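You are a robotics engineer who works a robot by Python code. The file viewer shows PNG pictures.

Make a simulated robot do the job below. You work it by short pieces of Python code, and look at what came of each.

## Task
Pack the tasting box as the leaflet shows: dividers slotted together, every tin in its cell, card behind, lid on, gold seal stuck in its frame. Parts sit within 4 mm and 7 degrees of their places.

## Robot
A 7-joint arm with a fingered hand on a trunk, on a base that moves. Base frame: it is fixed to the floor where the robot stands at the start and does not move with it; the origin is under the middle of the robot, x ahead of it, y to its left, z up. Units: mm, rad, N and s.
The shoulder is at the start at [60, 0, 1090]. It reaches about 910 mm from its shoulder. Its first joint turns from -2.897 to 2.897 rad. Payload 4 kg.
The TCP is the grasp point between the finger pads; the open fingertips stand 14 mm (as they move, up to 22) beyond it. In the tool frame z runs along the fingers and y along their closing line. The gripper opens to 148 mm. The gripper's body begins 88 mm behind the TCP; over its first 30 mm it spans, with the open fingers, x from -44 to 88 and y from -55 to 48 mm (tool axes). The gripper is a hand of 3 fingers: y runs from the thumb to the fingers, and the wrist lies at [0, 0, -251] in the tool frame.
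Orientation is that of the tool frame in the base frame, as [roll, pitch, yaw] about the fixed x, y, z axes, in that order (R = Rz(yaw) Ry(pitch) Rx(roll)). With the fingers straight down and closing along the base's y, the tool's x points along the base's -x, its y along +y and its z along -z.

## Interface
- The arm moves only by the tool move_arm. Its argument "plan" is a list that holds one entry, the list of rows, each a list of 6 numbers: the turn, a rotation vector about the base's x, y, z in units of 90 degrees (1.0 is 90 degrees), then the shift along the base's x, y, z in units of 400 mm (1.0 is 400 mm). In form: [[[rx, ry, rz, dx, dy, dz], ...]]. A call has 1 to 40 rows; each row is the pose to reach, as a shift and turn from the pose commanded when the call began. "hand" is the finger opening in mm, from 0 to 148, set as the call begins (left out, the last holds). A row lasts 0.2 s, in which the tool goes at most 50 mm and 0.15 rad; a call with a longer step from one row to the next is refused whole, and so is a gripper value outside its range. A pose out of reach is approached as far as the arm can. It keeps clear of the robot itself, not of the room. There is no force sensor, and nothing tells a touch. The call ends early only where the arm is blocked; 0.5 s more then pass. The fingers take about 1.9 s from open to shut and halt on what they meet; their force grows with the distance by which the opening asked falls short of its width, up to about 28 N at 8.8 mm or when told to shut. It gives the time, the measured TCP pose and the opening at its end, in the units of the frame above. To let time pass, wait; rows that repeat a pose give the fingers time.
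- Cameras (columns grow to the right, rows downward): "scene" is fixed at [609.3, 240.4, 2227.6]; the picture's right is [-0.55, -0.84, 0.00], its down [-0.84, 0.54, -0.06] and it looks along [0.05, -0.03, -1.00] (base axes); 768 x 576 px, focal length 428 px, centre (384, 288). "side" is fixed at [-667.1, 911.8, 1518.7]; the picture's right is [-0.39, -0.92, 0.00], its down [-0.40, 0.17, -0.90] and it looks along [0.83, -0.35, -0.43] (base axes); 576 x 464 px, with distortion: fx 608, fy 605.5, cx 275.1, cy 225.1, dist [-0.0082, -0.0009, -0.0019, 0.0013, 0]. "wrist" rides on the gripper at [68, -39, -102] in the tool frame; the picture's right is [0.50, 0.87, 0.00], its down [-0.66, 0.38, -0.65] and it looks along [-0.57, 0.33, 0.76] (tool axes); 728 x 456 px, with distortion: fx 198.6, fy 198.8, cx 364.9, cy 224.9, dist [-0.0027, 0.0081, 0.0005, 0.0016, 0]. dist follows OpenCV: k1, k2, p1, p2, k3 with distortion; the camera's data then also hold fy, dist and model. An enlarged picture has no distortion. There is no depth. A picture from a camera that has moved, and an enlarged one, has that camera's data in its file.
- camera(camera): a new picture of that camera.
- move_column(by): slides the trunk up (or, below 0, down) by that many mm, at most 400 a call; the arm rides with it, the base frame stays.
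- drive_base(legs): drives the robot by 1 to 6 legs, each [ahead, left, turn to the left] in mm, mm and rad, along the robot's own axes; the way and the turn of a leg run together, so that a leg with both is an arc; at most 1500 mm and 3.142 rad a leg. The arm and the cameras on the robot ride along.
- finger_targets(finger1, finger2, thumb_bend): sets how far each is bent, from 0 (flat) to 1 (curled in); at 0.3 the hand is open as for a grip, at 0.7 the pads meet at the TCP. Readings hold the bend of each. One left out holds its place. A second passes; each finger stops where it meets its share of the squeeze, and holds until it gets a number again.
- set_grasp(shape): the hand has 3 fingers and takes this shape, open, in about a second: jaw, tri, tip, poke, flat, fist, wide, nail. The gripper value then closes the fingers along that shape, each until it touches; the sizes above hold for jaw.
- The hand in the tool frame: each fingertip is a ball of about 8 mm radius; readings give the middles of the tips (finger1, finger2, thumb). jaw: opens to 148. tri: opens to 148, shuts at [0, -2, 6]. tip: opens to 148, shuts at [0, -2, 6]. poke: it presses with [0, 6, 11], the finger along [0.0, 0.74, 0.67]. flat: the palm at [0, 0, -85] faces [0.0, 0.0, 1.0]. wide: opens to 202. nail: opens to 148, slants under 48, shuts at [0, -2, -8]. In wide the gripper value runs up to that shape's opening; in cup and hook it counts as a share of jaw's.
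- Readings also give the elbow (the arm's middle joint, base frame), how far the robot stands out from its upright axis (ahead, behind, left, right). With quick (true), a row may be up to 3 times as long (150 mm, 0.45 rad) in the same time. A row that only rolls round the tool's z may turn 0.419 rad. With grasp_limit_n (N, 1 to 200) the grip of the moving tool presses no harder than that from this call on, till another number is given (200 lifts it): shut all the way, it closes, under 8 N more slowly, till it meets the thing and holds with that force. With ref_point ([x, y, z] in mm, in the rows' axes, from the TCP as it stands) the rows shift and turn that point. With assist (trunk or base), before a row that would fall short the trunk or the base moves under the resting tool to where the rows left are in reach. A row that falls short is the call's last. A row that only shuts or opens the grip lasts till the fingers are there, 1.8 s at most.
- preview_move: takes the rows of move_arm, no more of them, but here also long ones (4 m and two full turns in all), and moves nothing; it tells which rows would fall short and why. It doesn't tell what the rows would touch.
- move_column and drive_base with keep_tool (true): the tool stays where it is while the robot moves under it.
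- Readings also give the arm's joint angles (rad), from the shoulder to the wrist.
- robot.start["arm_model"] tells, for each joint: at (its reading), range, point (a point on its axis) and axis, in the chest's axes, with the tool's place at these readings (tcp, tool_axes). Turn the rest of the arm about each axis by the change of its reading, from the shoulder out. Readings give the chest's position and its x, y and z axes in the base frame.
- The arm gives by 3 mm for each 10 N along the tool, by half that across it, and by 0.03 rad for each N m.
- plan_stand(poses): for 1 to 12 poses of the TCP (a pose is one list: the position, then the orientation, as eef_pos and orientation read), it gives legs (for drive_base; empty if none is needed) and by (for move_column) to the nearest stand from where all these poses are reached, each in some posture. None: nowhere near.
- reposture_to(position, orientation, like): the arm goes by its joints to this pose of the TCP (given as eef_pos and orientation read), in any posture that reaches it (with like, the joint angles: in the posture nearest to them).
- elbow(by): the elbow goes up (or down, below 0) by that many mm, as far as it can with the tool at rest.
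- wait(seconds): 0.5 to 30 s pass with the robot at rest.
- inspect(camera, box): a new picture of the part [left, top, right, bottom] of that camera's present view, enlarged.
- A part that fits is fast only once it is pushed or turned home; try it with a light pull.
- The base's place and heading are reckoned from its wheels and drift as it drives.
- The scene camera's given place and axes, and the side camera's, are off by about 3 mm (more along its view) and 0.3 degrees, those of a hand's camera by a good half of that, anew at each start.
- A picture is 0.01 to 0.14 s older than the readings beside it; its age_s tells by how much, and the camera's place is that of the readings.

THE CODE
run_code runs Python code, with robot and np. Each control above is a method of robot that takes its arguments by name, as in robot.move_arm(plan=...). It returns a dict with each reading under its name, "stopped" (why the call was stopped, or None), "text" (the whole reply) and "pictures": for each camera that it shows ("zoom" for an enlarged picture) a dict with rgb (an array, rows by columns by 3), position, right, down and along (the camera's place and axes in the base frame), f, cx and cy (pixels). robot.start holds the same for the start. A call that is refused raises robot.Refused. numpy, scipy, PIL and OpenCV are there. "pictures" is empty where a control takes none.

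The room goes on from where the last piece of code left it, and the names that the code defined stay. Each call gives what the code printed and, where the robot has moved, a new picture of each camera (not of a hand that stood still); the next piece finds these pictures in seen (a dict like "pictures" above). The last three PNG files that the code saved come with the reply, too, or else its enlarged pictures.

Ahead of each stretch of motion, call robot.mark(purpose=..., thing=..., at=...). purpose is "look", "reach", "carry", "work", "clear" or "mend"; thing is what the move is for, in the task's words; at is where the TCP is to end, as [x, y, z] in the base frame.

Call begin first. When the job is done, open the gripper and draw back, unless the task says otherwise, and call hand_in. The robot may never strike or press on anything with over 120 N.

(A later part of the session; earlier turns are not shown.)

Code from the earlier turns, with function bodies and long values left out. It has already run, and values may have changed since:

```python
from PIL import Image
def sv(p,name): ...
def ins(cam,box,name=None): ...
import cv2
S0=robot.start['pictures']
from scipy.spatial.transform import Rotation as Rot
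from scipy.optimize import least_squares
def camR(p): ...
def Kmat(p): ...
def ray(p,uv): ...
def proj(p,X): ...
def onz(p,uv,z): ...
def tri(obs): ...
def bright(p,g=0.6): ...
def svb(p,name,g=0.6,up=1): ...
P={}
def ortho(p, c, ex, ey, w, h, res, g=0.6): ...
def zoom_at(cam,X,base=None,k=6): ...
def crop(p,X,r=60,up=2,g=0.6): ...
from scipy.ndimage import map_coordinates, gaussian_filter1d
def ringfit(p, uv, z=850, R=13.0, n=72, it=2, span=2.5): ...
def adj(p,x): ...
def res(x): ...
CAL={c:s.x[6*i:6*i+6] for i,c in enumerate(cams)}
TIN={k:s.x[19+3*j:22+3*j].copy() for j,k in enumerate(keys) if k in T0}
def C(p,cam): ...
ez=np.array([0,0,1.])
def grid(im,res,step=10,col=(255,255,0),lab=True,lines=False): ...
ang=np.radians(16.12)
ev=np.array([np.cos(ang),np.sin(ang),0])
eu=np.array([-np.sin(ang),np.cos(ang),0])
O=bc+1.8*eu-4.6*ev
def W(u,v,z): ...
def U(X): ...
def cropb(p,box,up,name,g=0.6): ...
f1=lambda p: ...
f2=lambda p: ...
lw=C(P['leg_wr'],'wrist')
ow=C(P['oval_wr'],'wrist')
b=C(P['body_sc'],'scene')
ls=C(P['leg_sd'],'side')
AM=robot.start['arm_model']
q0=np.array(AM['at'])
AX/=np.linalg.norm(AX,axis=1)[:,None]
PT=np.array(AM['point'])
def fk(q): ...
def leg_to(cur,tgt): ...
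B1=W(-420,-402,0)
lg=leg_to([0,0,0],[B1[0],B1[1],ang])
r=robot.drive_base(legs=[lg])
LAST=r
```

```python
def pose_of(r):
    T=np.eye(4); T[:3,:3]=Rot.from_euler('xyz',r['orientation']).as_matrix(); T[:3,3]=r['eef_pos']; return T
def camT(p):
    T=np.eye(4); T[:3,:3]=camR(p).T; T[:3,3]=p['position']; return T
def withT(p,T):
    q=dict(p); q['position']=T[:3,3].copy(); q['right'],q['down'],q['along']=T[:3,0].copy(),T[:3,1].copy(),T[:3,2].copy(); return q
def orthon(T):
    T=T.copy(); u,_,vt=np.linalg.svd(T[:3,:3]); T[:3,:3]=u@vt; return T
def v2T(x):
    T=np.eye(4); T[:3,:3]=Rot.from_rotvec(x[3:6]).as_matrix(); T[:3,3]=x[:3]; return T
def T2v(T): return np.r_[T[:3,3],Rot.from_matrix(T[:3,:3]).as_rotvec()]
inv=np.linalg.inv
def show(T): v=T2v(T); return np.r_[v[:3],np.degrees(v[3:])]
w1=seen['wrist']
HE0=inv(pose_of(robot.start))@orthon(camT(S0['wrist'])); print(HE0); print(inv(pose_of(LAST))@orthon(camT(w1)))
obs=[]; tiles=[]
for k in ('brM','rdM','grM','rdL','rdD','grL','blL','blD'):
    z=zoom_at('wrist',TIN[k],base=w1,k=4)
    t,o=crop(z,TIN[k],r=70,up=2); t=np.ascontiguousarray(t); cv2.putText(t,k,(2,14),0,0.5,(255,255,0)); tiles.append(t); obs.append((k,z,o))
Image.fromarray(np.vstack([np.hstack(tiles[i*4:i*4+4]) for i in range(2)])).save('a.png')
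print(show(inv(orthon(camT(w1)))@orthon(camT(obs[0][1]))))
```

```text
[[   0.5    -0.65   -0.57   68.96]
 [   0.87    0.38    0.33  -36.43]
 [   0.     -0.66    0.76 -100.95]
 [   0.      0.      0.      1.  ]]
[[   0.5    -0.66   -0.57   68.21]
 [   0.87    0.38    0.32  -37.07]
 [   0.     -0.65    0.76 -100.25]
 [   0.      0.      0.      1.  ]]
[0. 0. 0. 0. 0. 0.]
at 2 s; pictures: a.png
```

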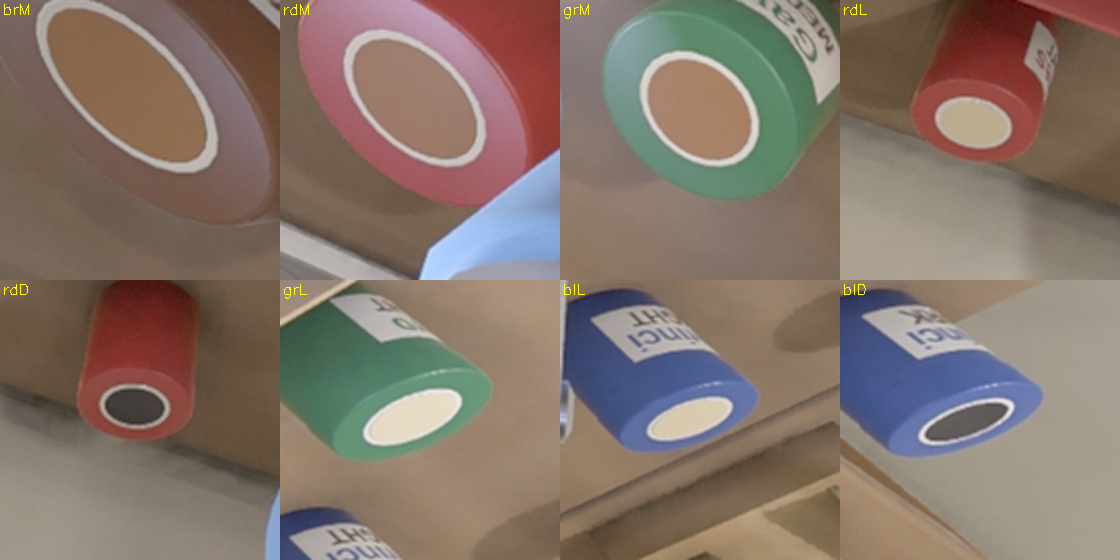

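```python
cs=dict(brM=(127,85),rdM=(135,97),grM=(140,109),rdL=(133,122),rdD=(135,126),grL=(132,137),blL=(130,138),blD=(127,142))
ob1=[]
for k,z,o in obs:
    uv,R,e=ringfit(z,np.array(o)+np.array(cs[k])/2,z=850.4,R=13.7,span=2); ob1.append((k,z,uv)); print(k,uv,round(R,2),round(e,2))
Tg=orthon(camT(w1))
def res(x):
    T=Tg@v2T(x); return np.concatenate([proj(withT(z,T),TIN[k])-uv for k,z,uv in ob1])
s=least_squares(res,np.zeros(6),x_scale='jac'); print(s.fun); T1=Tg@v2T(s.x)
print('cam corr world',T1[:3,3]-Tg[:3,3],np.degrees(Rot.from_matrix(T1[:3,:3]@Tg[:3,:3].T).as_rotvec()))
print('start corr',CAL['wrist']*[1,1,1,57.3,57.3,57.3])
```

```text
brM [340.83 200.09] 13.44 0.05
rdM [354.31 207.51] 13.42 0.04
grM [361.46 209.59] 13.48 0.05
rdL [359.29 218.08] 13.61 0.06
rdD [361.9  219.89] 13.62 0.1
grL [375.57 222.33] 13.67 0.14
blL [371.27 225.08] 13.78 0.16
blD [407.57 222.43] 13.83 0.31
[-0.   -0.03  0.01  0.05 -0.07 -0.03  0.08  0.    0.03 -0.01 -0.05 -0.05  0.05  0.08 -0.02  0.01]
cam corr world [3.74 2.14 2.09] [ 0.01 -0.14  0.48]
start corr [ 1.28 -0.64  1.13  0.02  0.04 -0.19]
at 2 s; pictures: none, as the robot has not moved
```

```python
def profile(p,A,B,dirv,half,n=40,step=0.05,ch=None):
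    # mean colour profile across the segment A-B, along dirv
    ts=np.linspace(0,1,n); ds=np.arange(-half,half,step)
    X=np.array(A)+ts[:,None,None]*(np.array(B)-np.array(A))+ds[None,:,None]*np.array(dirv)
    q=proj(p,X.reshape(-1,3)); img=np.asarray(p['rgb']).astype(float)
    img=img.mean(2) if ch is None else img@np.array(ch,float)
    v=map_coordinates(img,[q[:,1],q[:,0]],order=3,mode='nearest').reshape(n,-1).mean(0)
    return ds,v
from scipy.signal import find_peaks
def edges(p,A,B,dirv,half,ch=None,th=0.25,sg=3):
    ds,v=profile(p,A,B,dirv,half,ch=ch); g=gaussian_filter1d(v,sg,order=1); i,_=find_peaks(np.abs(g),height=th*np.abs(g).max())
    return [(round(float(ds[k]),2),int(g[k]*20)) for k in i]
bs=C(P['box_sc'],'scene'); zt=834.9
for u0,u1 in ((95,65),(-65,-95)):
    print('back',edges(bs,W(u0,80,zt),W(u1,80,zt),ev,9),'front',edges(bs,W(u0,-76,zt),W(u1,-76,zt),ev,5))
print('slot',edges(bs,W(50,80,zt),W(20,80,zt),ev,9),edges(bs,W(-20,80,zt),W(-50,80,zt),ev,9),edges(bs,W(61,79,zt),W(61,81,zt),eu,4),edges(bs,W(-61,79,zt),W(-61,81,zt),eu,4))
for v0,v1 in ((70,35),(-35,-70)):
    print('left',edges(bs,W(101.5,v0,zt),W(101.5,v1,zt),eu,5),'right',edges(bs,W(-101.5,v0,zt),W(-101.5,v1,zt),eu,5))
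for u in (98.5,-98.5):
    for v in (25.3,-25.3): print('guide',u,v,edges(bs,W(u-0.7,v,zt),W(u+0.7,v,zt),ev,7))
ss=C(P['st_sc'],'scene'); zd=834.5
for nm,v,hl in (('l1',51,99),('l2',17,99),('s1',-16.3,74),('s2',-50,74),('s3',-83.8,74)):
    print(nm,[edges(ss,W(-271+a_,v,zd),W(-271+b_,v,zd),ev,4,ch=[1,0,-0.5],th=0.4) for a_,b_ in ((hl-5,hl-40),(-hl+5,-hl+40))],[edges(ss,W(-271+a_,v-0.8,zd),W(-271+a_,v+0.8,zd),eu,5,ch=[1,0,-0.5],th=0.4) for a_ in (hl,-hl)])
```

```text
back [(-5.2, 136), (5.5, -117)] front [(-4.25, -73), (-2.85, 48), (-1.65, 144), (1.25, -114)]
back [(-5.3, 132), (5.35, -117)] front [(-4.3, -71), (-1.8, 152), (1.15, -117), (4.65, -43)]
slot [(-5.2, 135), (-2.1, -112), (2.2, 146), (5.45, -120)] [(-5.25, 133), (-2.2, -111), (2.15, 141), (5.4, -119)] [(0.5, 106)] [(-0.0, -131)]
left [(-1.05, 76), (1.75, -58)] right [(-4.6, 82), (-1.4, 60), (1.6, -126)]
left [(-1.0, 78), (1.8, -86)] right [(-4.55, 108), (-1.35, 53), (1.65, -151)]
guide 98.5 25.3 [(-4.7, 91), (-3.4, -102), (3.75, 68), (4.9, -96), (5.6, 30)]
guide 98.5 -25.3 [(-4.75, 90), (-3.5, -112), (-0.95, 39), (3.65, 93), (4.85, -114), (5.7, 49)]
guide -98.5 25.3 [(-4.9, 138), (-3.5, -125), (1.95, 76), (3.6, 54), (4.85, -114)]
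guide -98.5 -25.3 [(-5.0, 155), (-3.65, -124), (2.05, 85), (3.5, 62), (4.8, -131)]
l1 [[(-1.15, 60), (1.4, -75)], [(-1.3, 58), (1.3, -76)]] [[(-1.45, -23), (-0.0, -22), (0.95, -13)], [(0.35, 20), (1.65, 21)]]
l2 [[(-1.3, 64), (1.3, -75)], [(-1.45, 61), (1.15, -75)]] [[(-1.45, -28), (0.15, -22)], [(0.25, 23), (1.8, 20)]]
s1 [[(-2.15, 72), (0.45, -75)], [(-2.25, 69), (0.35, -76)]] [[(0.25, -59)], [(-0.1, 27), (0.8, 20)]]
s2 [[(-2.55, 77), (-0.0, -76)], [(-2.65, 73), (-0.05, -77)]] [[(0.2, -48)], [(-0.5, 11), (0.5, 21)]]
s3 [[(-2.85, 76), (-0.3, -75)], [(-2.95, 75), (-0.4, -77)]] [[(0.1, -29)], [(-0.5, 11), (0.2, -11), (0.85, 13)]]
at 2 s; pictures: none, as the robot has not moved
```

```python
O=O+0.25*eu
def Rt(psi,tilt=0,tdir=180):
    # psi: direction of tool y from ev (deg, ccw); tilt: wrist leans toward direction tdir (deg from ev)
    a=np.radians(psi); y=np.cos(a)*ev+np.sin(a)*eu; z=-ez; R=np.c_[np.cross(y,z),y,z]
    b=np.radians(tdir); d=np.cos(b)*ev+np.sin(b)*eu
    return Rot.from_rotvec(np.cross(ez,d)*np.radians(tilt)).as_matrix()@R
def PT_(X,R):
    T=np.eye(4); T[:3,:3]=R; T[:3,3]=X; return T
def TW(u,v,z,psi,tilt=0,tdir=180): return PT_(W(u,v,z),Rt(psi,tilt,tdir))
def desc(T):
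    R=T[:3,:3]; up=-R[:,2]; tilt=np.degrees(np.arccos(np.clip(up[2],-1,1))); td=np.degrees(np.arctan2(up@eu,up@ev))
    ax=np.cross(ez,up); n=np.linalg.norm(ax); R0=Rot.from_rotvec(-ax/n*np.radians(tilt)).as_matrix()@R if n>1e-9 else R
    return np.r_[U(T[:3,3]),np.degrees(np.arctan2(R0[:,1]@eu,R0[:,1]@ev)),tilt,td]
def path(T0_,wps,vmax=45,wmax=0.135,blend=40,acc=14,vend=None):
    # wps: list of poses or (pose,speed mm/row); rounded corners, smooth speed
    Ts=[T0_]+[w[0] if isinstance(w,tuple) else w for w in wps]; sp=[w[1] if isinstance(w,tuple) else vmax for w in wps]
    pos=[T[:3,3] for T in Ts]; rots=[Rot.from_matrix(T[:3,:3]) for T in Ts]
    Ls=[max(np.linalg.norm(pos[i+1]-pos[i]),(rots[i+1]*rots[i].inv()).magnitude()/wmax*vmax,1e-3) for i in range(len(sp))]
    S=np.r_[0,np.cumsum(Ls)]
    def lin(s):
        i=min(max(np.searchsorted(S,s,'right')-1,0),len(Ls)-1); f=(s-S[i])/Ls[i]
        return pos[i]+f*(pos[i+1]-pos[i]),Rot.from_rotvec(f*(rots[i+1]*rots[i].inv()).as_rotvec())*rots[i]
    bl=blend if hasattr(blend,'__len__') else [blend]*(len(Ls)-1)
    def at(s):
        for k in range(1,len(Ls)):
            b=min(bl[k-1],Ls[k-1]*(0.5 if k>1 else 0.9),Ls[k]*(0.5 if k<len(Ls)-1 else 0.9))
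            if b>0 and abs(s-S[k])<b:
                f=(s-S[k]+b)/(2*b); pa,ra=lin(S[k]-b); pb,rb=lin(S[k]+b)
                p=(1-f)**2*pa+2*f*(1-f)*pos[k]+f*f*pb
                rv=(1-f)**2*(ra*rots[k].inv()).as_rotvec()+f*f*(rb*rots[k].inv()).as_rotvec()
                return p,Rot.from_rotvec(rv)*rots[k]
        return lin(s)
    ss=np.linspace(0,S[-1],1500); ds=ss[1]
    v=np.array([sp[min(np.searchsorted(S,x,'right')-1,len(sp)-1)] for x in ss],float)
    v[0]=min(v[0],acc*0.3); v[-1]=min(v[-1],acc*0.15)
    for i in range(1,len(v)): v[i]=min(v[i],np.sqrt(v[i-1]**2+2*acc*ds))
    for i in range(len(v)-2,-1,-1): v[i]=min(v[i],np.sqrt(v[i+1]**2+2*acc*ds))
    t=np.r_[0,np.cumsum(2*ds/(v[1:]+v[:-1]))]; n=max(1,int(np.ceil(t[-1])))
    out=[]
    for k in range(1,n+1):
        p,r=at(np.interp(k/n*t[-1],t,ss)); out.append(PT_(p,r.as_matrix()))
    return out
def rows_of(T0_,Ts):
    Gi=G[:3,:3].T
    return [[float(x) for x in np.r_[Gi@Rot.from_matrix(T[:3,:3]@T0_[:3,:3].T).as_rotvec()/(np.pi/2),Gi@(T[:3,3]-T0_[:3,3])/400]] for T in Ts]
def prev(wps,T0_=None,**kw):
    T0_=CMD if T0_ is None else T0_
    Ts=path(T0_,wps,**kw); r=robot.preview_move(plan=[rows_of(CMD,Ts)[:40]]); print(len(Ts),'rows:',r['text'][:700]); return r
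def mark(purpose,thing,T):
    X=T[:3,3] if np.ndim(T)==2 else np.array(T); X=(inv(G)@np.r_[X,1])[:3]
    robot.mark(purpose=purpose,thing=thing,at=[round(float(x),1) for x in X])
def go(wps,hand=None,limit=None,**kw):
    global CMD,LAST
    Ts=path(CMD,wps,**kw)
    while Ts:
        part,Ts=Ts[:40],Ts[40:]
        a=dict(plan=[rows_of(CMD,part)])
        if hand is not None: a['hand']=float(hand)
        if limit is not None: a['grasp_limit_n']=limit
        r=robot.move_arm(**a); LAST=r; CMD=part[-1]
        if r['stopped']: print('STOPPED',r['stopped'],r['text']); break
    rep(r); return r
def grip(hand,limit=None,n=1):
    global LAST
    a=dict(plan=[[[0.0]*6]*n],hand=float(hand))
    if limit is not None: a['grasp_limit_n']=limit
    r=robot.move_arm(**a); LAST=r; rep(r); return r
def rep(r):
    print('t',r['time'],'read',desc(G@pose_of(r)),'cmd',desc(CMD)[:5],'open',r['opening'],'tips',r['fingertips'],'q',r['joint angles'],'stop',r['stopped'])
HE=orthon(HE0); HE[:3,3]=[68.3,-37.5,-101.5]
ax=np.array([[0.5,0.866,0.0],[-0.655,0.378,-0.655],[-0.567,0.327,0.756]]).T; HE[:3,:3]=ax; HE=orthon(HE)
def planar(Ttrue,Tgiven):
    dR=Ttrue[:3,:3]@Tgiven[:3,:3].T; a=Rot.from_matrix(dR).as_rotvec()[2]
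    G=np.eye(4); G[:3,:3]=Rot.from_rotvec([0,0,a]).as_matrix(); G[:3,3]=Ttrue[:3,3]-G[:3,:3]@Tgiven[:3,3]; return G
G=planar(T1,Tg); CMD=T1@inv(HE); print(desc(CMD),desc(G@pose_of(LAST)))
LOG=[dict(name='start',r=robot.start,Tg=orthon(camT(S0['wrist'])),T=orthon(camT(C(S0['wrist'],'wrist'))),stand=0),dict(name='B1',r=LAST,Tg=Tg,T=T1,stand=1)]
DIV=dict(l1=(-271.2,51.07),l2=(-271.2,16.93),s1=(-271.2,-17.2),s2=(-271.2,-51.3),s3=(-271.2,-85.4))
u,v=DIV['l1']; tgt=TW(u+5.5,v+3.2,885,0)
wps=[TW(u-10,v-5,960,0),tgt]
prev(wps)
```

```text
[-522.48  -12.11 1137.34   89.84    0.09   94.17] [-522.52  -12.4  1138.59   89.98    0.07  -30.68]
17 rows: every row is in reach
fingertips at the last pose, as now bent (base frame): [[598.0, 297.0, 878.0], [637.0, 160.0, 878.0], [499.0, 195.0, 877.0]]
at 2 s; pictures: scene, wrist, side
```

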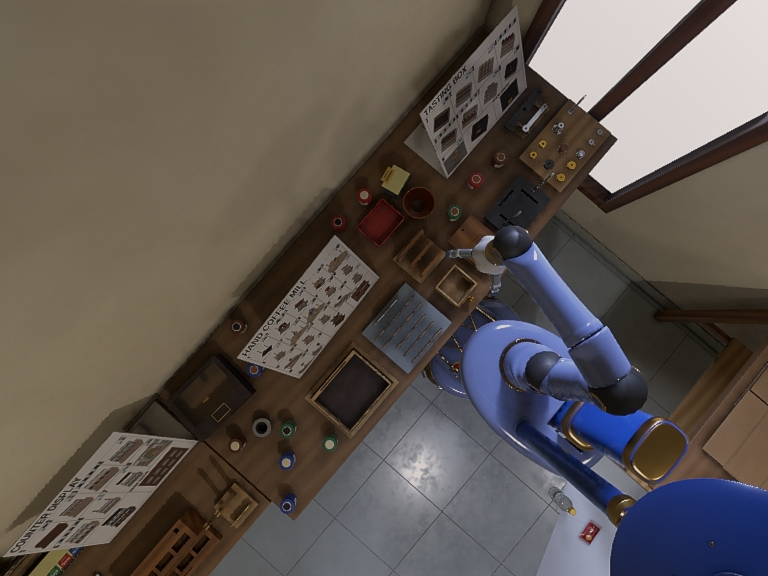

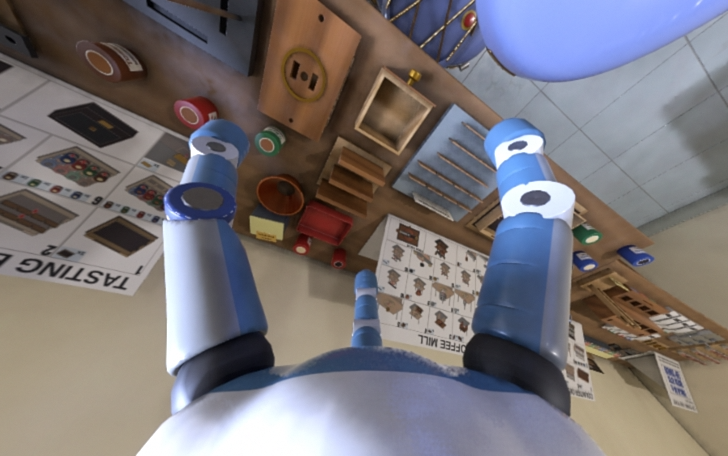

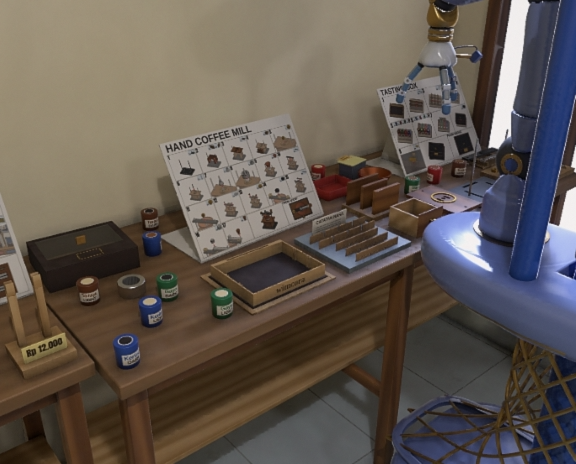

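```python
mark('reach','long divider',TW(u+5.5,v+3.2,830,0))
r=go(wps,hand=26,blend=70)
print(r['text'])
```

```text
t 5.6 read [-266.29   54.57  885.89    0.12    0.19 -142.23] cmd [-265.7    54.27  885.      0.      0.  ] open 26.8 tips [[16.9, 10.3, 4.6], [-18.3, 10.8, 5.2], [0.8, -21.3, 5.8]] q [-0.44, 0.496, -0.077, 1.993, 0.059, 0.653, 0.318] stop None
time: 5.6
eef_pos: [578.7, 217.0, 883.8]
orientation: [3.139, -0.002, 1.846]
opening: 26.8
shape: jaw
bend: [0.64, 0.63, 0.63]
fingertips: [[16.9, 10.3, 4.6], [-18.3, 10.8, 5.2], [0.8, -21.3, 5.8]]
joint angles: [-0.44, 0.496, -0.077, 1.993, 0.059, 0.653, 0.318]
elbow: [392.2, 89.6, 1369.0]
joints allow a turn about the tool's z of: [3.491, -4.363]
trunk travel left (down, up): [-525.0, 65.0]
robot x, y, heading: [185.6, -50.2, 0.275]
stands out: [503.0, 328.0, 337.0, 312.0]
chest position: [188.3, -51.7, 1089.9]
chest axes: [[0.9636, 0.2675, -0.0001], [-0.2675, 0.9636, -0.0001], [0.0, 0.0001, 1.0]]
at 6 s; pictures: scene, wrist, side
```

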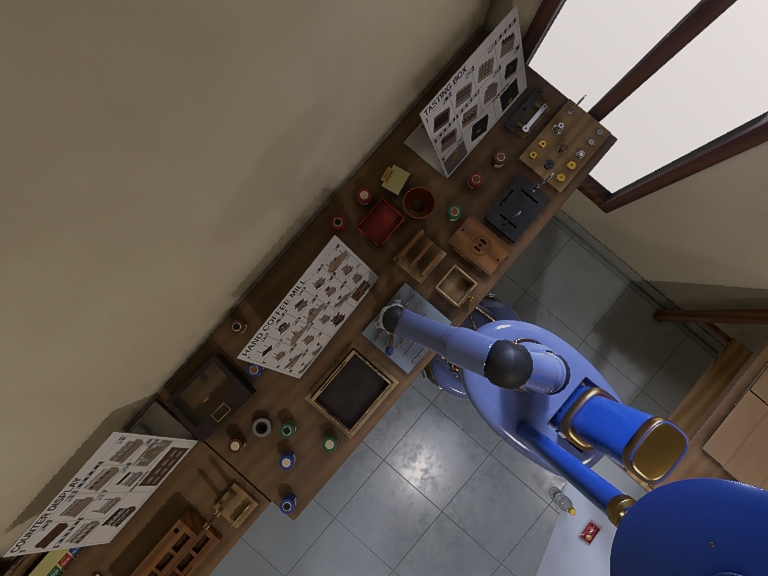

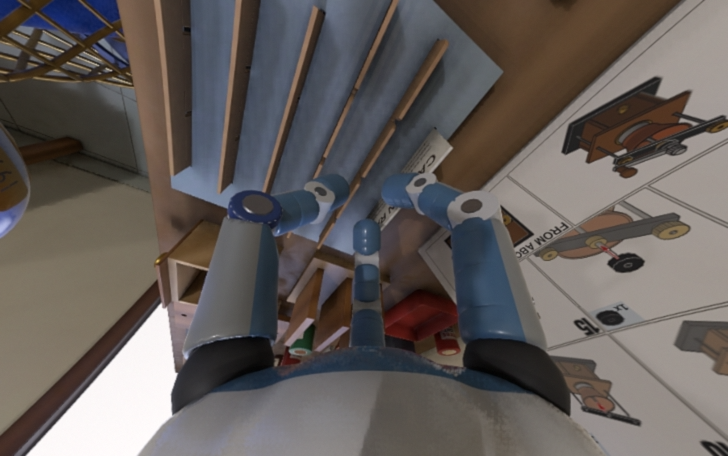

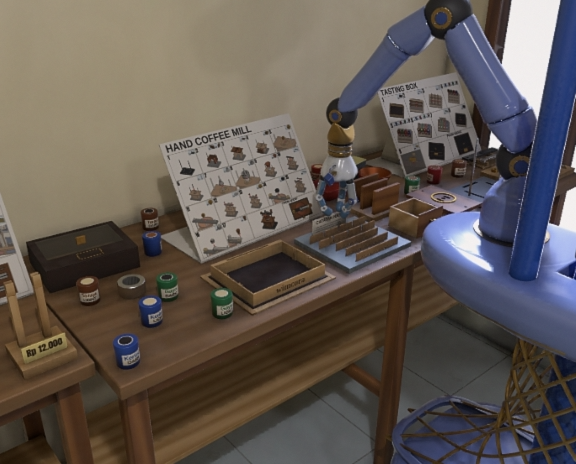

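```python
w2=seen['wrist']
z=ins('side',[300,150,380,230]); svb(z,'a.png',0.7); P['h2_sd']=z
z=ins('wrist',[182,0,546,228]); svb(z,'b.png',0.7); P['h2_wr']=z
z=ins('wrist',[274,140,456,254]); svb(z,'c.png',0.7); P['h2_wr2']=z
```

```text
at 6 s; pictures: a.png, b.png, c.png
```

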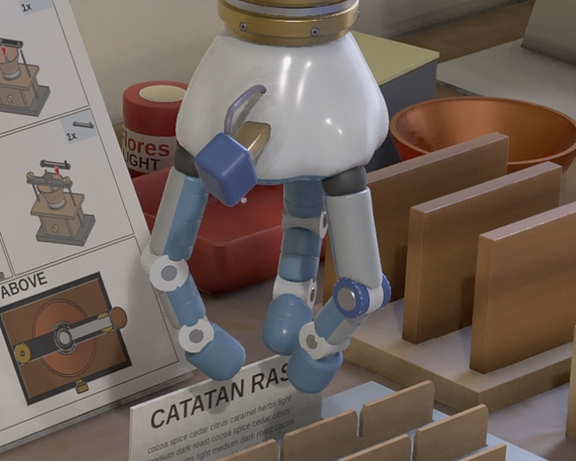

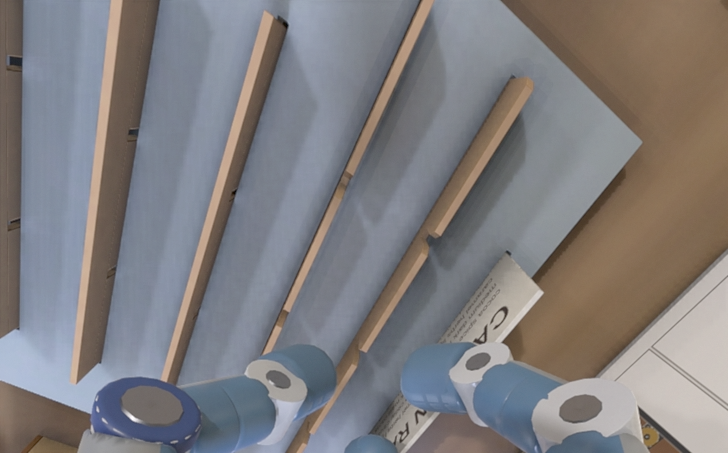

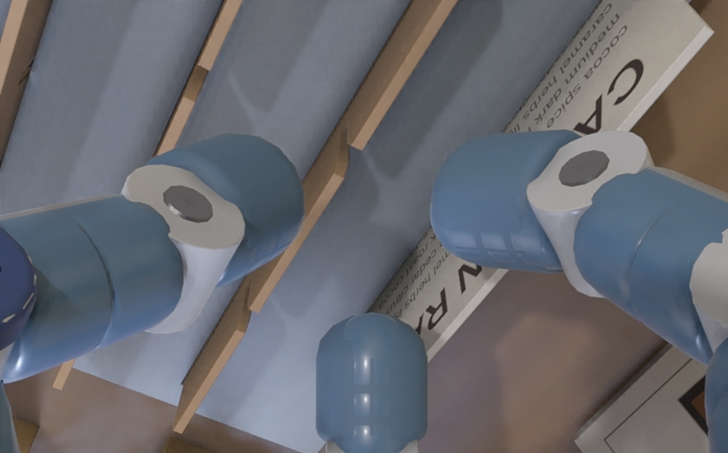

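```python
def fimg(p,sg=0.7):
    a=np.asarray(p['rgb']).astype(np.float32)/255
    return cv2.GaussianBlur(a**0.7,(0,0),sg)*255
def find_edges(p,img,segs,rad,step=4,mask=None,minG=2.0):
    # segs: list of (A,B,pol); pol: None or an rgb weight vector (positive gradient along the left normal... see below) 
    out=[]; H,Wd=img.shape[:2]
    for si,sg in enumerate(segs):
        A,B=np.array(sg[0]),np.array(sg[1]); pol=sg[2] if len(sg)>2 else None
        n=max(2,int(np.linalg.norm(B-A)/step)); ts=(np.arange(n)+0.5)/n
        X=A+ts[:,None]*(B-A); dep=(X-p['position'])@p['along']
        q=proj(p,X); d=proj(p,X+(B-A)/np.linalg.norm(B-A)*0.1)-q; d/=np.linalg.norm(d,axis=1)[:,None]; nn=np.c_[-d[:,1],d[:,0]]
        if pol is not None:
            sgn=np.sign(np.sum((proj(p,X+0.1*np.array(pol[0]))-q)*nn,1)); nn=nn*sgn[:,None]
        for i in range(n):
            if dep[i]<20 or not(rad+3<q[i,0]<Wd-rad-3 and rad+3<q[i,1]<H-rad-3): continue
            if mask is not None and mask(X[i]): continue
            ds=np.arange(-rad-1,rad+1.01,0.25)
            pts=q[i]+ds[:,None,None]*nn[i]+np.array([-1.5,0,1.5])[None,:,None]*d[i]
            v=cv2.remap(img,pts[...,0].astype(np.float32),pts[...,1].astype(np.float32),cv2.INTER_CUBIC).mean(1)
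            g=(v[4:]-v[:-4]); dd=ds[2:-2]
            m=np.linalg.norm(g,axis=1) if pol is None else g@np.array(pol[1],float)
            k=np.argmax(m*(1-0.3*(dd/(rad+1))**2))
            if k==0 or k==len(m)-1 or m[k]<minG: continue
            den=m[k-1]-2*m[k]+m[k+1]; off=np.clip(0.5*(m[k-1]-m[k+1])/den,-1,1) if den<0 else 0
            out.append((si,ts[i],q[i]+(dd[k]+0.25*off)*nn[i],nn[i]))
    return out
def edgefit(model,x0,pics,rads=(6,3,1.5),prior=None,masks=None,step=4,fs=0.4,verbose=True):
    # model(x)->(list of cams for pics, list of segs)
    imgs=[fimg(p) for p in pics]; x=np.array(x0,float)
    for rad in rads:
        cams_,segs=model(x); E=[]
        for j,(c,im) in enumerate(zip(cams_,imgs)):
            e=find_edges(c,im,segs,rad,step,None if masks is None else masks[j])
            E.append((np.array([a[0] for a in e],int),np.array([a[1] for a in e]),np.array([a[2] for a in e]).reshape(-1,2),np.array([a[3] for a in e]).reshape(-1,2)))
        def res(x):
            cams_,segs=model(x); A=np.array([s[0] for s in segs]); B=np.array([s[1] for s in segs]); r=[]
            for c,(si,t,q,n) in zip(cams_,E):
                if len(si): r.append(np.sum((proj(c,A[si]+t[:,None]*(B[si]-A[si])).reshape(-1,2)-q)*n,1))
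            if prior is not None: r.append(prior(x))
            return np.concatenate(r)
        s=least_squares(res,x,loss='cauchy',f_scale=max(fs,rad/5),x_scale='jac'); x=s.x
    if verbose: print('edgefit n',[len(e[0]) for e in E],'med',round(float(np.median(np.abs(s.fun))),3))
    return x,E,s
def overlay(p,segs,E=None,name='a.png',up=2,g=0.7,box=None):
    a=cv2.resize(bright(p,g),None,fx=up,fy=up,interpolation=cv2.INTER_CUBIC); f=lambda q:tuple(int(round(((c+0.5)*up-0.5)*16)) for c in q)
    for sg in segs:
        X=np.array(sg[0])+np.linspace(0,1,12)[:,None]*(np.array(sg[1])-np.array(sg[0])); ok=(X-p['position'])@p['along']>15
        q=np.clip(proj(p,X),-5000,5000)
        for i in range(11):
            if ok[i] and ok[i+1]: cv2.line(a,f(q[i]),f(q[i+1]),(0,255,0),1,cv2.LINE_AA,4)
    if E is not None:
        for q in E[2]: cv2.circle(a,f(q),20,(255,0,0),-1,cv2.LINE_AA,4)
    if box: a=a[box[1]*up:box[3]*up,box[0]*up:box[2]*up]
    Image.fromarray(a).save(name)
WARM=np.array([1,0.3,-0.5]); BRT=np.array([0.58,0.58,0.58])
def div_segs(nm,z=834.5,th=1.4):
    u,v=DIV[nm]; spans=[(-96,-55),(-47,-4),(4,47),(55,96)] if nm[0]=='l' else [(-73,73)]; S=[]
    for a_,b_ in spans:
        S+=[(W(u+a_,v+th,z),W(u+b_,v+th,z),(-ev,WARM)),(W(u+a_,v-th,z),W(u+b_,v-th,z),(ev,WARM))]
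    return S
def stand_segs(z=813.7):
    return [(W(-161.2,-98,z),W(-161.2,98,z),None),(W(-381,-98,z),W(-381,98,z),None),(W(-163,99.4,z),W(-379,99.4,z),None),(W(-163,-100,z),W(-379,-100,z),None)]
Tg=orthon(camT(w2)); Tc=G@Tg
segs=sum([div_segs(n) for n in DIV],[])+stand_segs()
overlay(withT(w2,Tc),segs,name='a.png')
print(inv(pose_of(LAST))@Tg)
```

```text
[[   0.5    -0.65   -0.57   68.38]
 [   0.86    0.38    0.33  -39.5 ]
 [   0.     -0.66    0.76 -102.87]
 [   0.      0.      0.      1.  ]]
at 6 s; pictures: a.png
```

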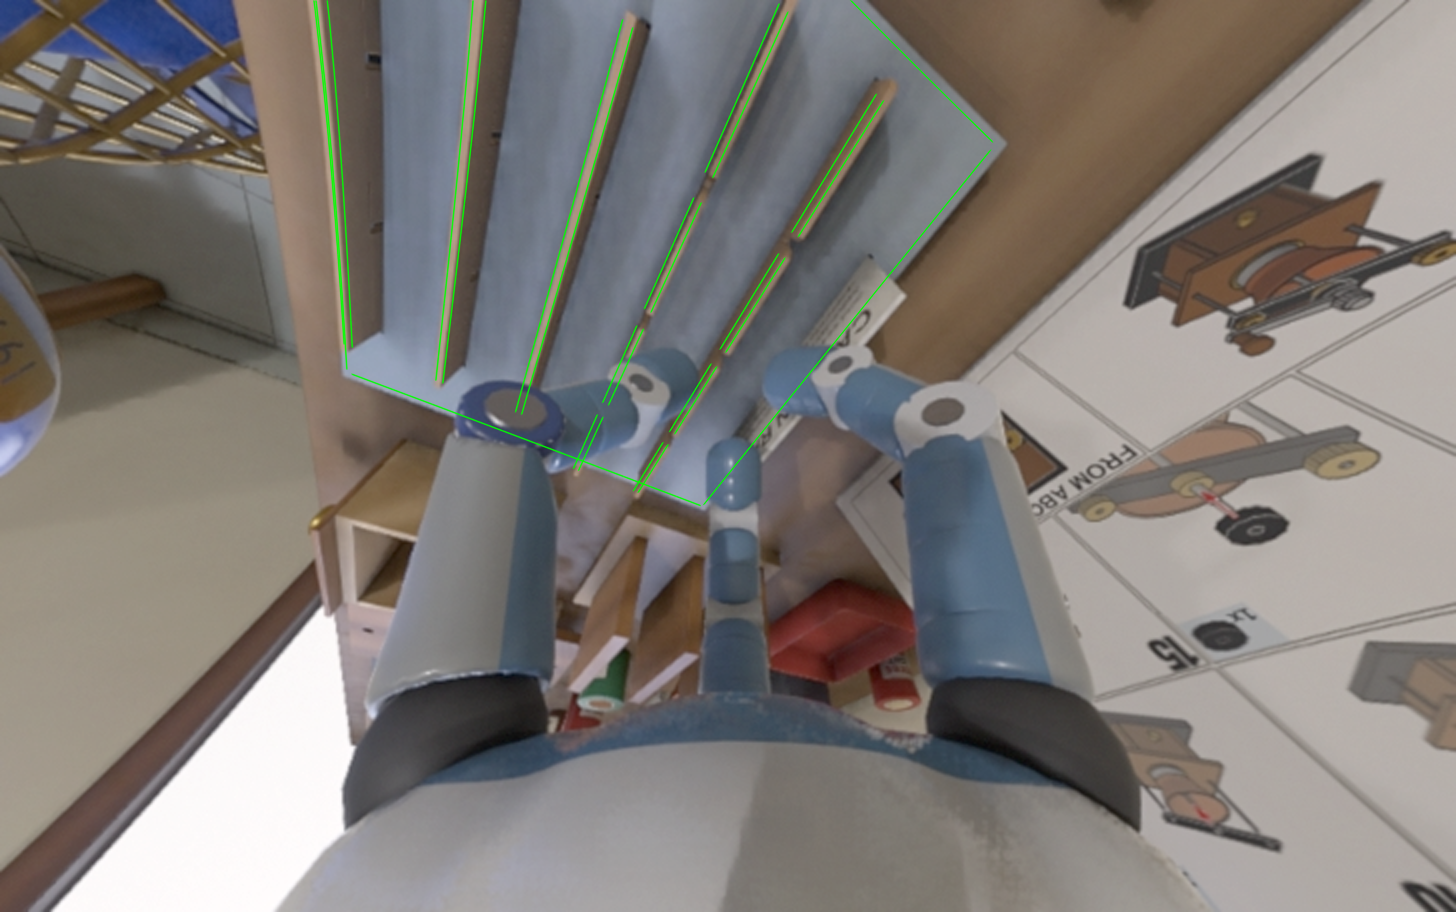

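```python
def fing_axes(i):
    a=np.radians([30,150,-90][i]); return np.array([np.cos(a),np.sin(a),0]),np.array([-np.sin(a),np.cos(a),0])
# discs: triangulate in the tool frame from wrist + side
Tt=Tc@inv(HE); wz=withT(P['h2_wr'],Tc); sz=C(P['h2_sd'],'side')
for n,i,(p,q) in (('th_mid',2,((151,406),(346,299))),('th_dist',2,((279,379),(312,341))),('f1_mid',0,((580,408),(169,273))),('f1_dist',0,((478,361),(195,336)))):
    X,e=tri([(wz,p),(sz,q)]); x=(inv(Tt)@np.r_[X,1])[:3]; er,et=fing_axes(i); print(n,'r',x@er,'t',x@et,'z',x[2],e)
def disc(p,uv,i,w):
    c=withT(p,HE); r_=ray(c,uv); er,et=fing_axes(i); t=w*np.sign(HE[:3,3]@et); X=HE[:3,3]+r_*(t-HE[:3,3]@et)/(r_@et); return np.array([X@er,X[2]])
for w in (8,9):
    print(w,'open',[disc(S0['wrist'],uv,i,w) for uv,i in (((200,200),2),((215.5,146),2),((535,199),0),((519,146),0))])
    print(w,'26',[disc(P['h2_wr'],uv,i,w) for uv,i in (((151,406),2),((279,379),2),((580,408),0),((478,361),0))])
```

```text
th_mid r 51.42714777547724 t 8.935021917542397 z -36.96603714568073 [0.78 0.78]
th_dist r 30.08863614399013 t 7.4449905484131005 z -8.628450999668871 [0.31 0.31]
f1_mid r 52.3931481740598 t -7.988792203008636 z -37.27810382636176 [1.73 1.73]
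f1_dist r 38.87060489160517 t -6.108223292376126 z -4.469732363358958 [1.06 1.06]
8 open [array([ 67.02, -45.38]), array([ 79.48, -11.87]), array([ 70.03, -47.15]), array([ 81.8 , -15.73])]
8 26 [array([ 51.74, -37.06]), array([29.98, -8.98]), array([ 53.5 , -38.99]), array([39.87, -8.23])]
9 open [array([ 66.53, -46.31]), array([ 78.78, -13.36]), array([ 69.53, -48.08]), array([ 81.09, -17.19])]
9 26 [array([ 51.5 , -38.12]), array([ 30.1 , -10.52]), array([ 53.28, -40.05]), array([39.88, -9.82])]
at 6 s; pictures: none, as the robot has not moved
```

```python
def finger_pts(i,tip):
    er,et=fing_axes(i); tip=np.array(tip,float); r=tip@er; f=(82-r)/62
    if i<2: mid=np.array([70,-47])+f*np.array([-17,9]); dis=np.array([81.8,-16])+f*np.array([-42,8])
    else: mid=np.array([67,-45])+f*np.array([-15.7,8]); dis=np.array([79.3,-12])+f*np.array([-50,3])
    mk=lambda a:a[0]*er+np.array([0,0,a[1]])
    return [mk((39,-88)),mk(mid),mk(dis),tip]
def hand_mask(tips,margin=2.0):
    pts=[]
    for i in range(3):
        J=finger_pts(i,tips[i])
        for k in range(3):
            for t in np.linspace(0,1,12): pts.append(np.r_[J[k]+t*(J[k+1]-J[k]),(11.5,10.5,10.5)[k]+margin])
    for a_ in np.linspace(0,2*np.pi,20): 
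        for rr in (0,15,30): pts.append([rr*np.cos(a_),rr*np.sin(a_),-100,16])
    pts=np.array(pts); Hi=inv(HE); c=pts[:,:3]@Hi[:3,:3].T+Hi[:3,3]; d=np.linalg.norm(c,axis=1); dirs=c/d[:,None]; cosr=np.sqrt(1-np.clip(pts[:,3]/d,0,0.99)**2)
    def mk(Tc):
        Ti=inv(Tc)
        def m(X):
            x=Ti[:3,:3]@X+Ti[:3,3]; n=np.linalg.norm(x); return bool(np.any((dirs@(x/n)>cosr)&(d-12<n)))
        return m
    return mk
def locate(pics,segs,Tc,tips,rads=(6,3,1.5),sp=3,sr=0.01,extra=None):
    m=hand_mask(tips)(Tc)
    mm=m if extra is None else (lambda X:m(X) or extra(X))
    model=lambda x:([withT(p,Tc@v2T(x)) for p in pics],segs)
    x,E,s=edgefit(model,np.zeros(6),pics,rads,prior=lambda x:0.3*np.r_[x[:3]/sp,x[3:]/sr],masks=[mm]*len(pics))
    return Tc@v2T(x),E
def end_segs(nm,z=834.5):
    u,v=DIV[nm]; return [(W(u+s_*74,v-1,z),W(u+s_*74,v+1,z),(-s_*eu,WARM)) for s_ in (1,-1)]
segs=sum([div_segs(n) for n in DIV],[])+stand_segs()
T2,E=locate([w2,P['h2_wr']],segs,Tc,LAST['fingertips'])
overlay(withT(w2,T2),segs,E[0],name='a.png',box=(120,0,560,290),up=3)
print('tool by vision',desc(T2@inv(HE)),'cmd',desc(CMD))
print('corr',T2[:3,3]-Tc[:3,3],np.degrees(Rot.from_matrix(T2[:3,:3]@Tc[:3,:3].T).as_rotvec()))
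LOG.append(dict(name='hov1',r=LAST,Tg=Tg,T=T2,stand=1,cmd=CMD))
```

```text
edgefit n [379, 258] med 0.17
tool by vision [-267.92   51.31  883.35    0.24    0.08 -119.81] cmd [-265.7    54.27  885.      0.      0.      0.  ]
corr [-0.69 -1.96 -3.88] [ 0.1   0.03 -0.01]
at 6 s; pictures: a.png
```

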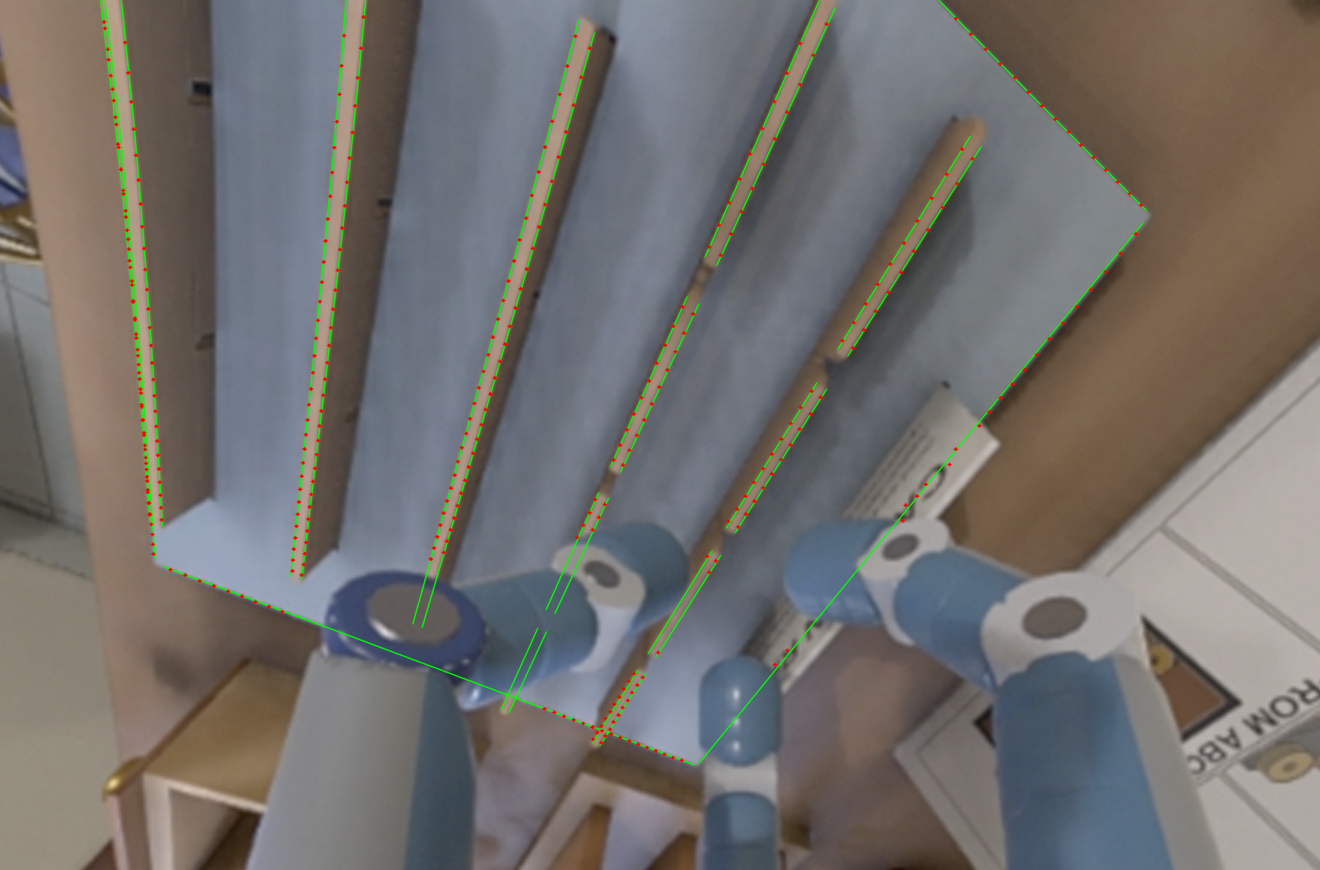

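```python
def ball_outline(p,X,R):
    d=X-p['position']; L_=np.linalg.norm(d); d=d/L_; a=np.cross(d,[0.3,0.2,1]); a/=np.linalg.norm(a); b=np.cross(d,a); th=np.linspace(0,2*np.pi,40)
    rr=R*np.sqrt(1-(R/L_)**2); return proj(p,X-d*R*R/L_+rr*(np.cos(th)[:,None]*a+np.sin(th)[:,None]*b))
def draw_tips(p,Tt,tips,up=2,R=8,g=0.7):
    a=cv2.resize(bright(p,g),None,fx=up,fy=up,interpolation=cv2.INTER_CUBIC)
    for t in tips:
        q=ball_outline(p,Tt[:3,:3]@np.array(t)+Tt[:3,3],R); cv2.polylines(a,[np.round(((q+0.5)*up-0.5)*16).astype(np.int32)],True,(0,255,0),1,cv2.LINE_AA,4)
    return a
HE[:3,3]=[68,-39,-102]
tips=LAST['fingertips']
Image.fromarray(draw_tips(withT(P['h2_wr2'],HE),np.eye(4),tips)).save('a.png')
Image.fromarray(draw_tips(C(P['h2_sd'],'side'),T2@inv(HE),tips,up=4)[1100:1700,600:1600]).save('b.png')
Image.fromarray(draw_tips(withT(S0['wrist'],HE),np.eye(4),robot.start['fingertips'],up=4)[400:1300,700:2250]).save('c.png')
```

```text
at 6 s; pictures: a.png, b.png, c.png
```

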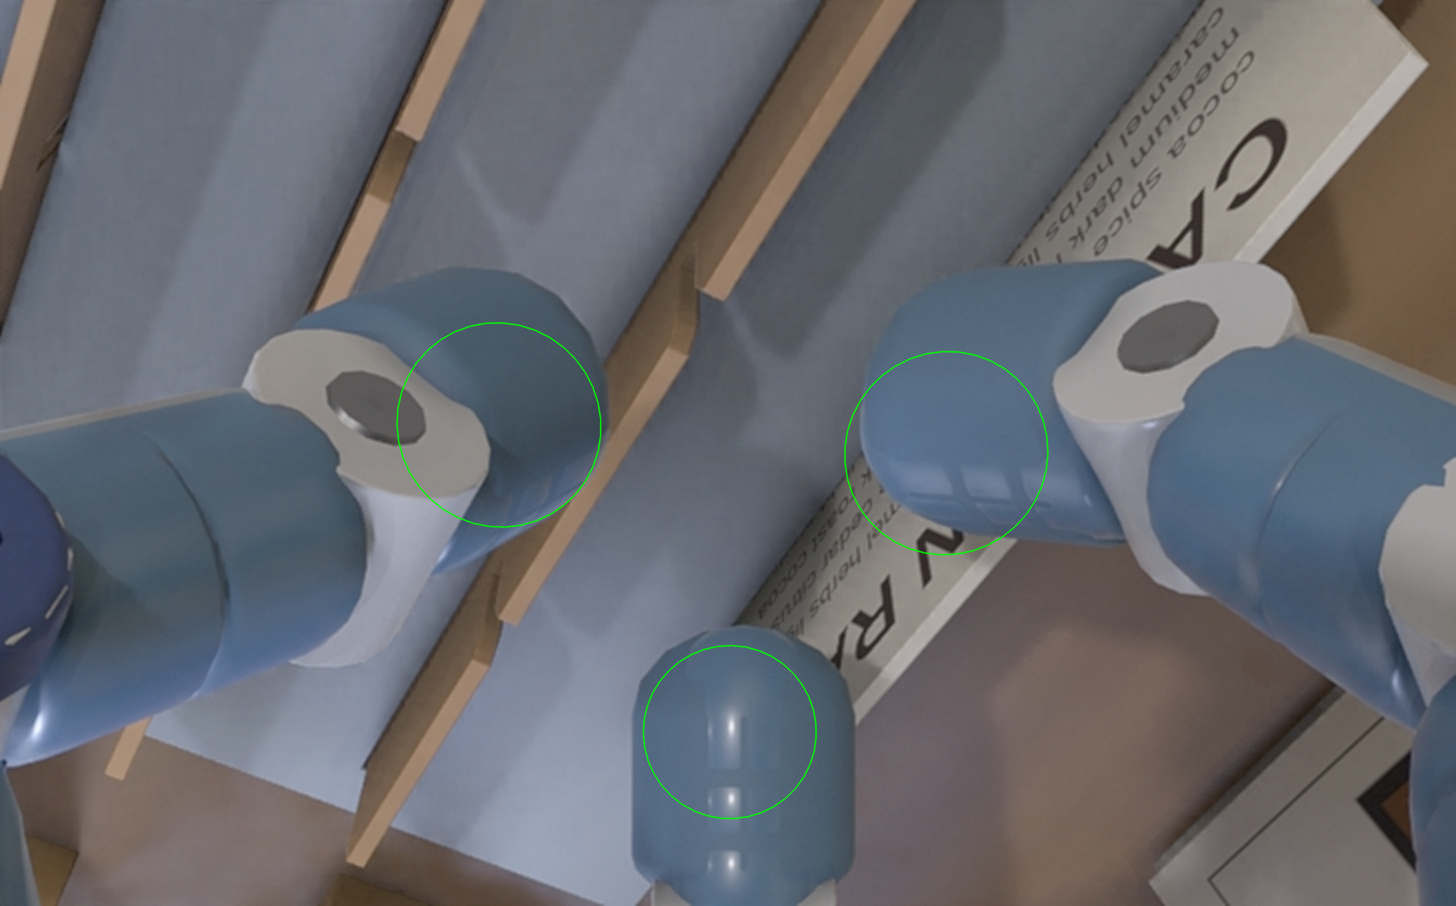

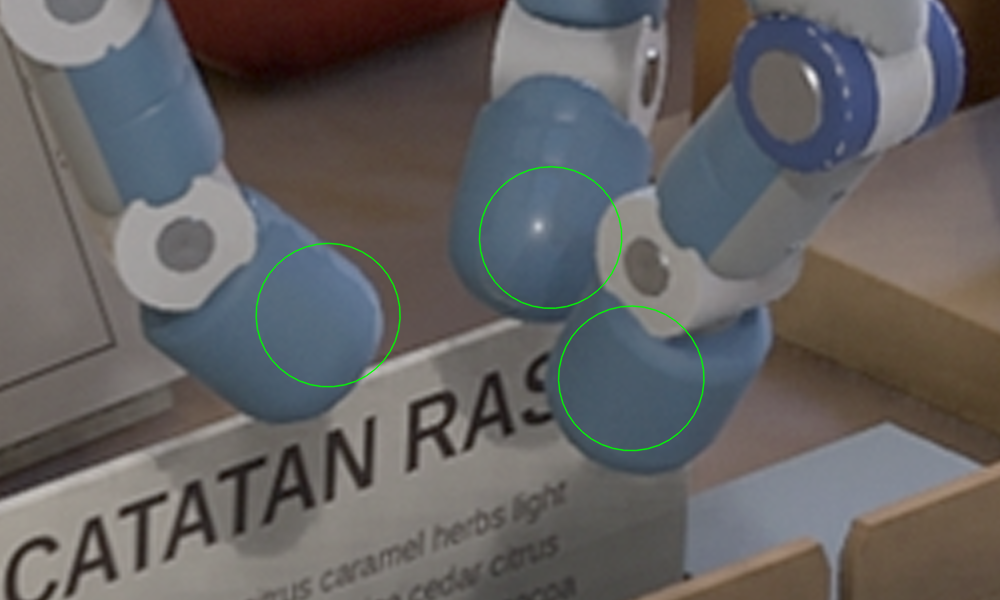

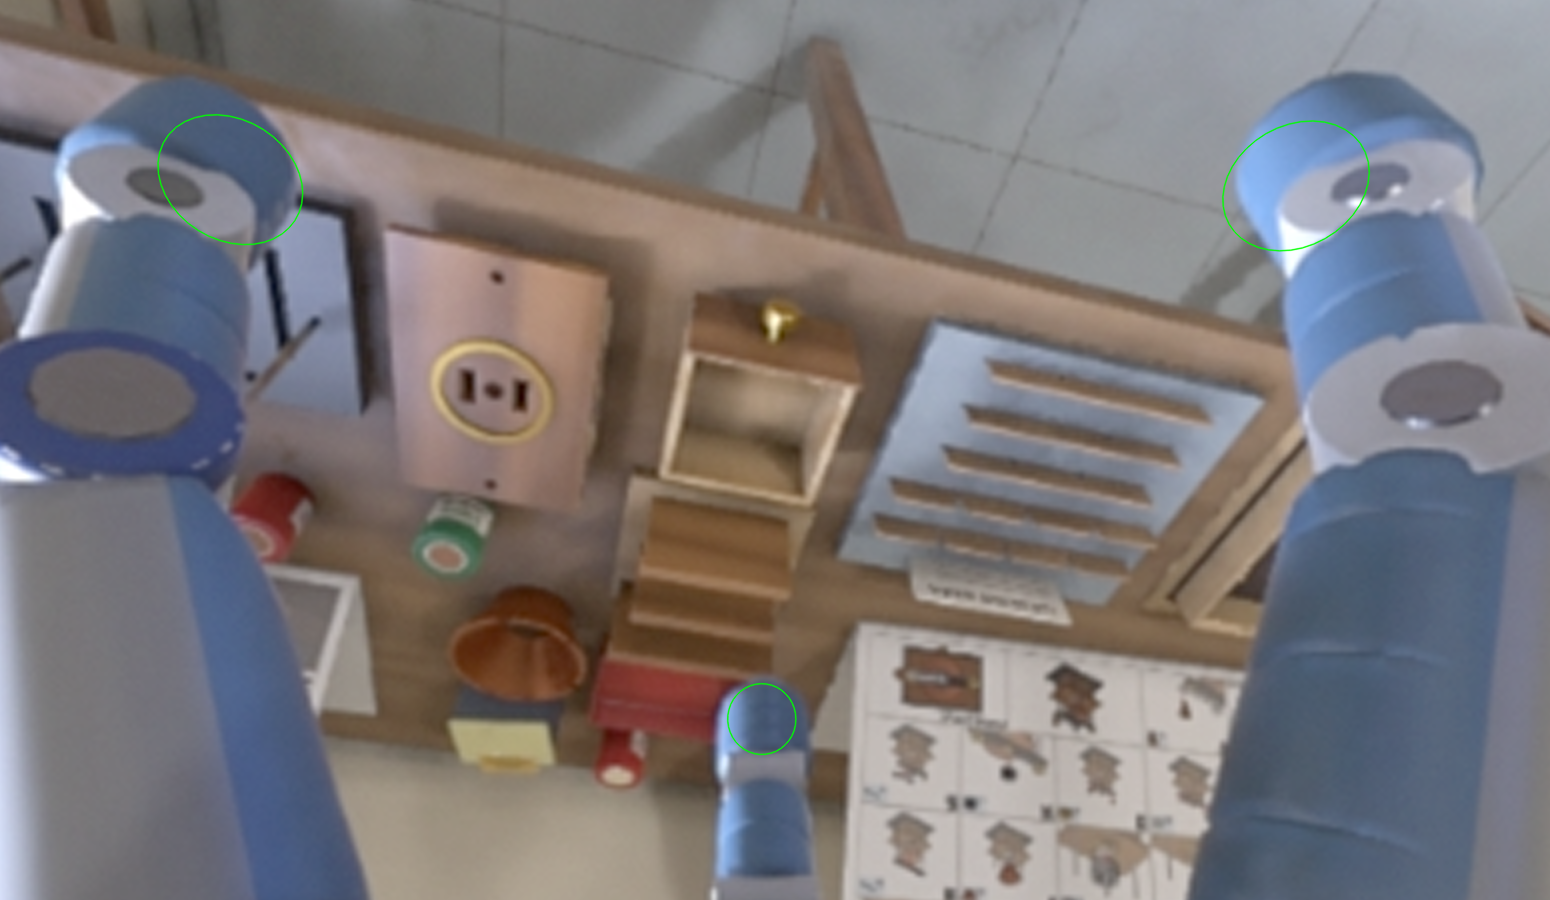

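```python
HE[:3,3]=[67.2,-38.8,-102]
def reloc(T,Tg,name='',upd=True):
    global CMD,G
    LOG.append(dict(name=name,r=LAST,Tg=Tg,T=T,stand=STAND,cmd=CMD))
    Tt=T@inv(HE); print('vision',desc(Tt),'| minus cmd',desc(Tt)[:4]-desc(CMD)[:4])
    G[:3,3]+=T[:3,3]-(G@Tg)[:3,3]
    if upd: CMD=Tt
STAND=1; LOG.pop(); reloc(T2,Tg,'hov1')
u,v=DIV['l2']; tgt=TW(u+5.5,v+4,834.7,0)
mark('reach','long divider',tgt)
r=go([(TW(u+5.5,v+4,860,0),25),(tgt,12)],hand=22,blend=8)
def wpics(boxes=([182,0,546,228],)):
    w=robot.camera(camera='wrist')['pictures']['wrist']
    return [w]+[ins('wrist',list(b)) for b in boxes]
pics=wpics(([182,60,546,288],)); svb(pics[1],'a.png',0.7,up=2)
Tg=orthon(camT(pics[0]))
T,E=locate(pics,segs,CMD@HE,LAST['fingertips']); print(desc(T@inv(HE)))
```

```text
vision [-266.81   52.61  882.85    0.24    0.08 -119.81] | minus cmd [-1.11 -1.66 -2.15  0.24]
t 7.1 read [-265.26   21.01  833.51   -0.22    0.09  179.78] cmd [-265.7    20.93  834.7     0.      0.  ] open 22.4 tips [[15.7, 9.2, 5.7], [-16.1, 9.0, 6.0], [-0.2, -19.3, 5.8]] q [-0.468, 0.555, -0.065, 2.114, 0.073, 0.475, 0.351] stop None
edgefit n [346, 212] med 0.306
[-264.35   19.8   834.53   -0.2     0.17 -174.77]
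at 7 s; pictures: scene, wrist, side, a.png
```

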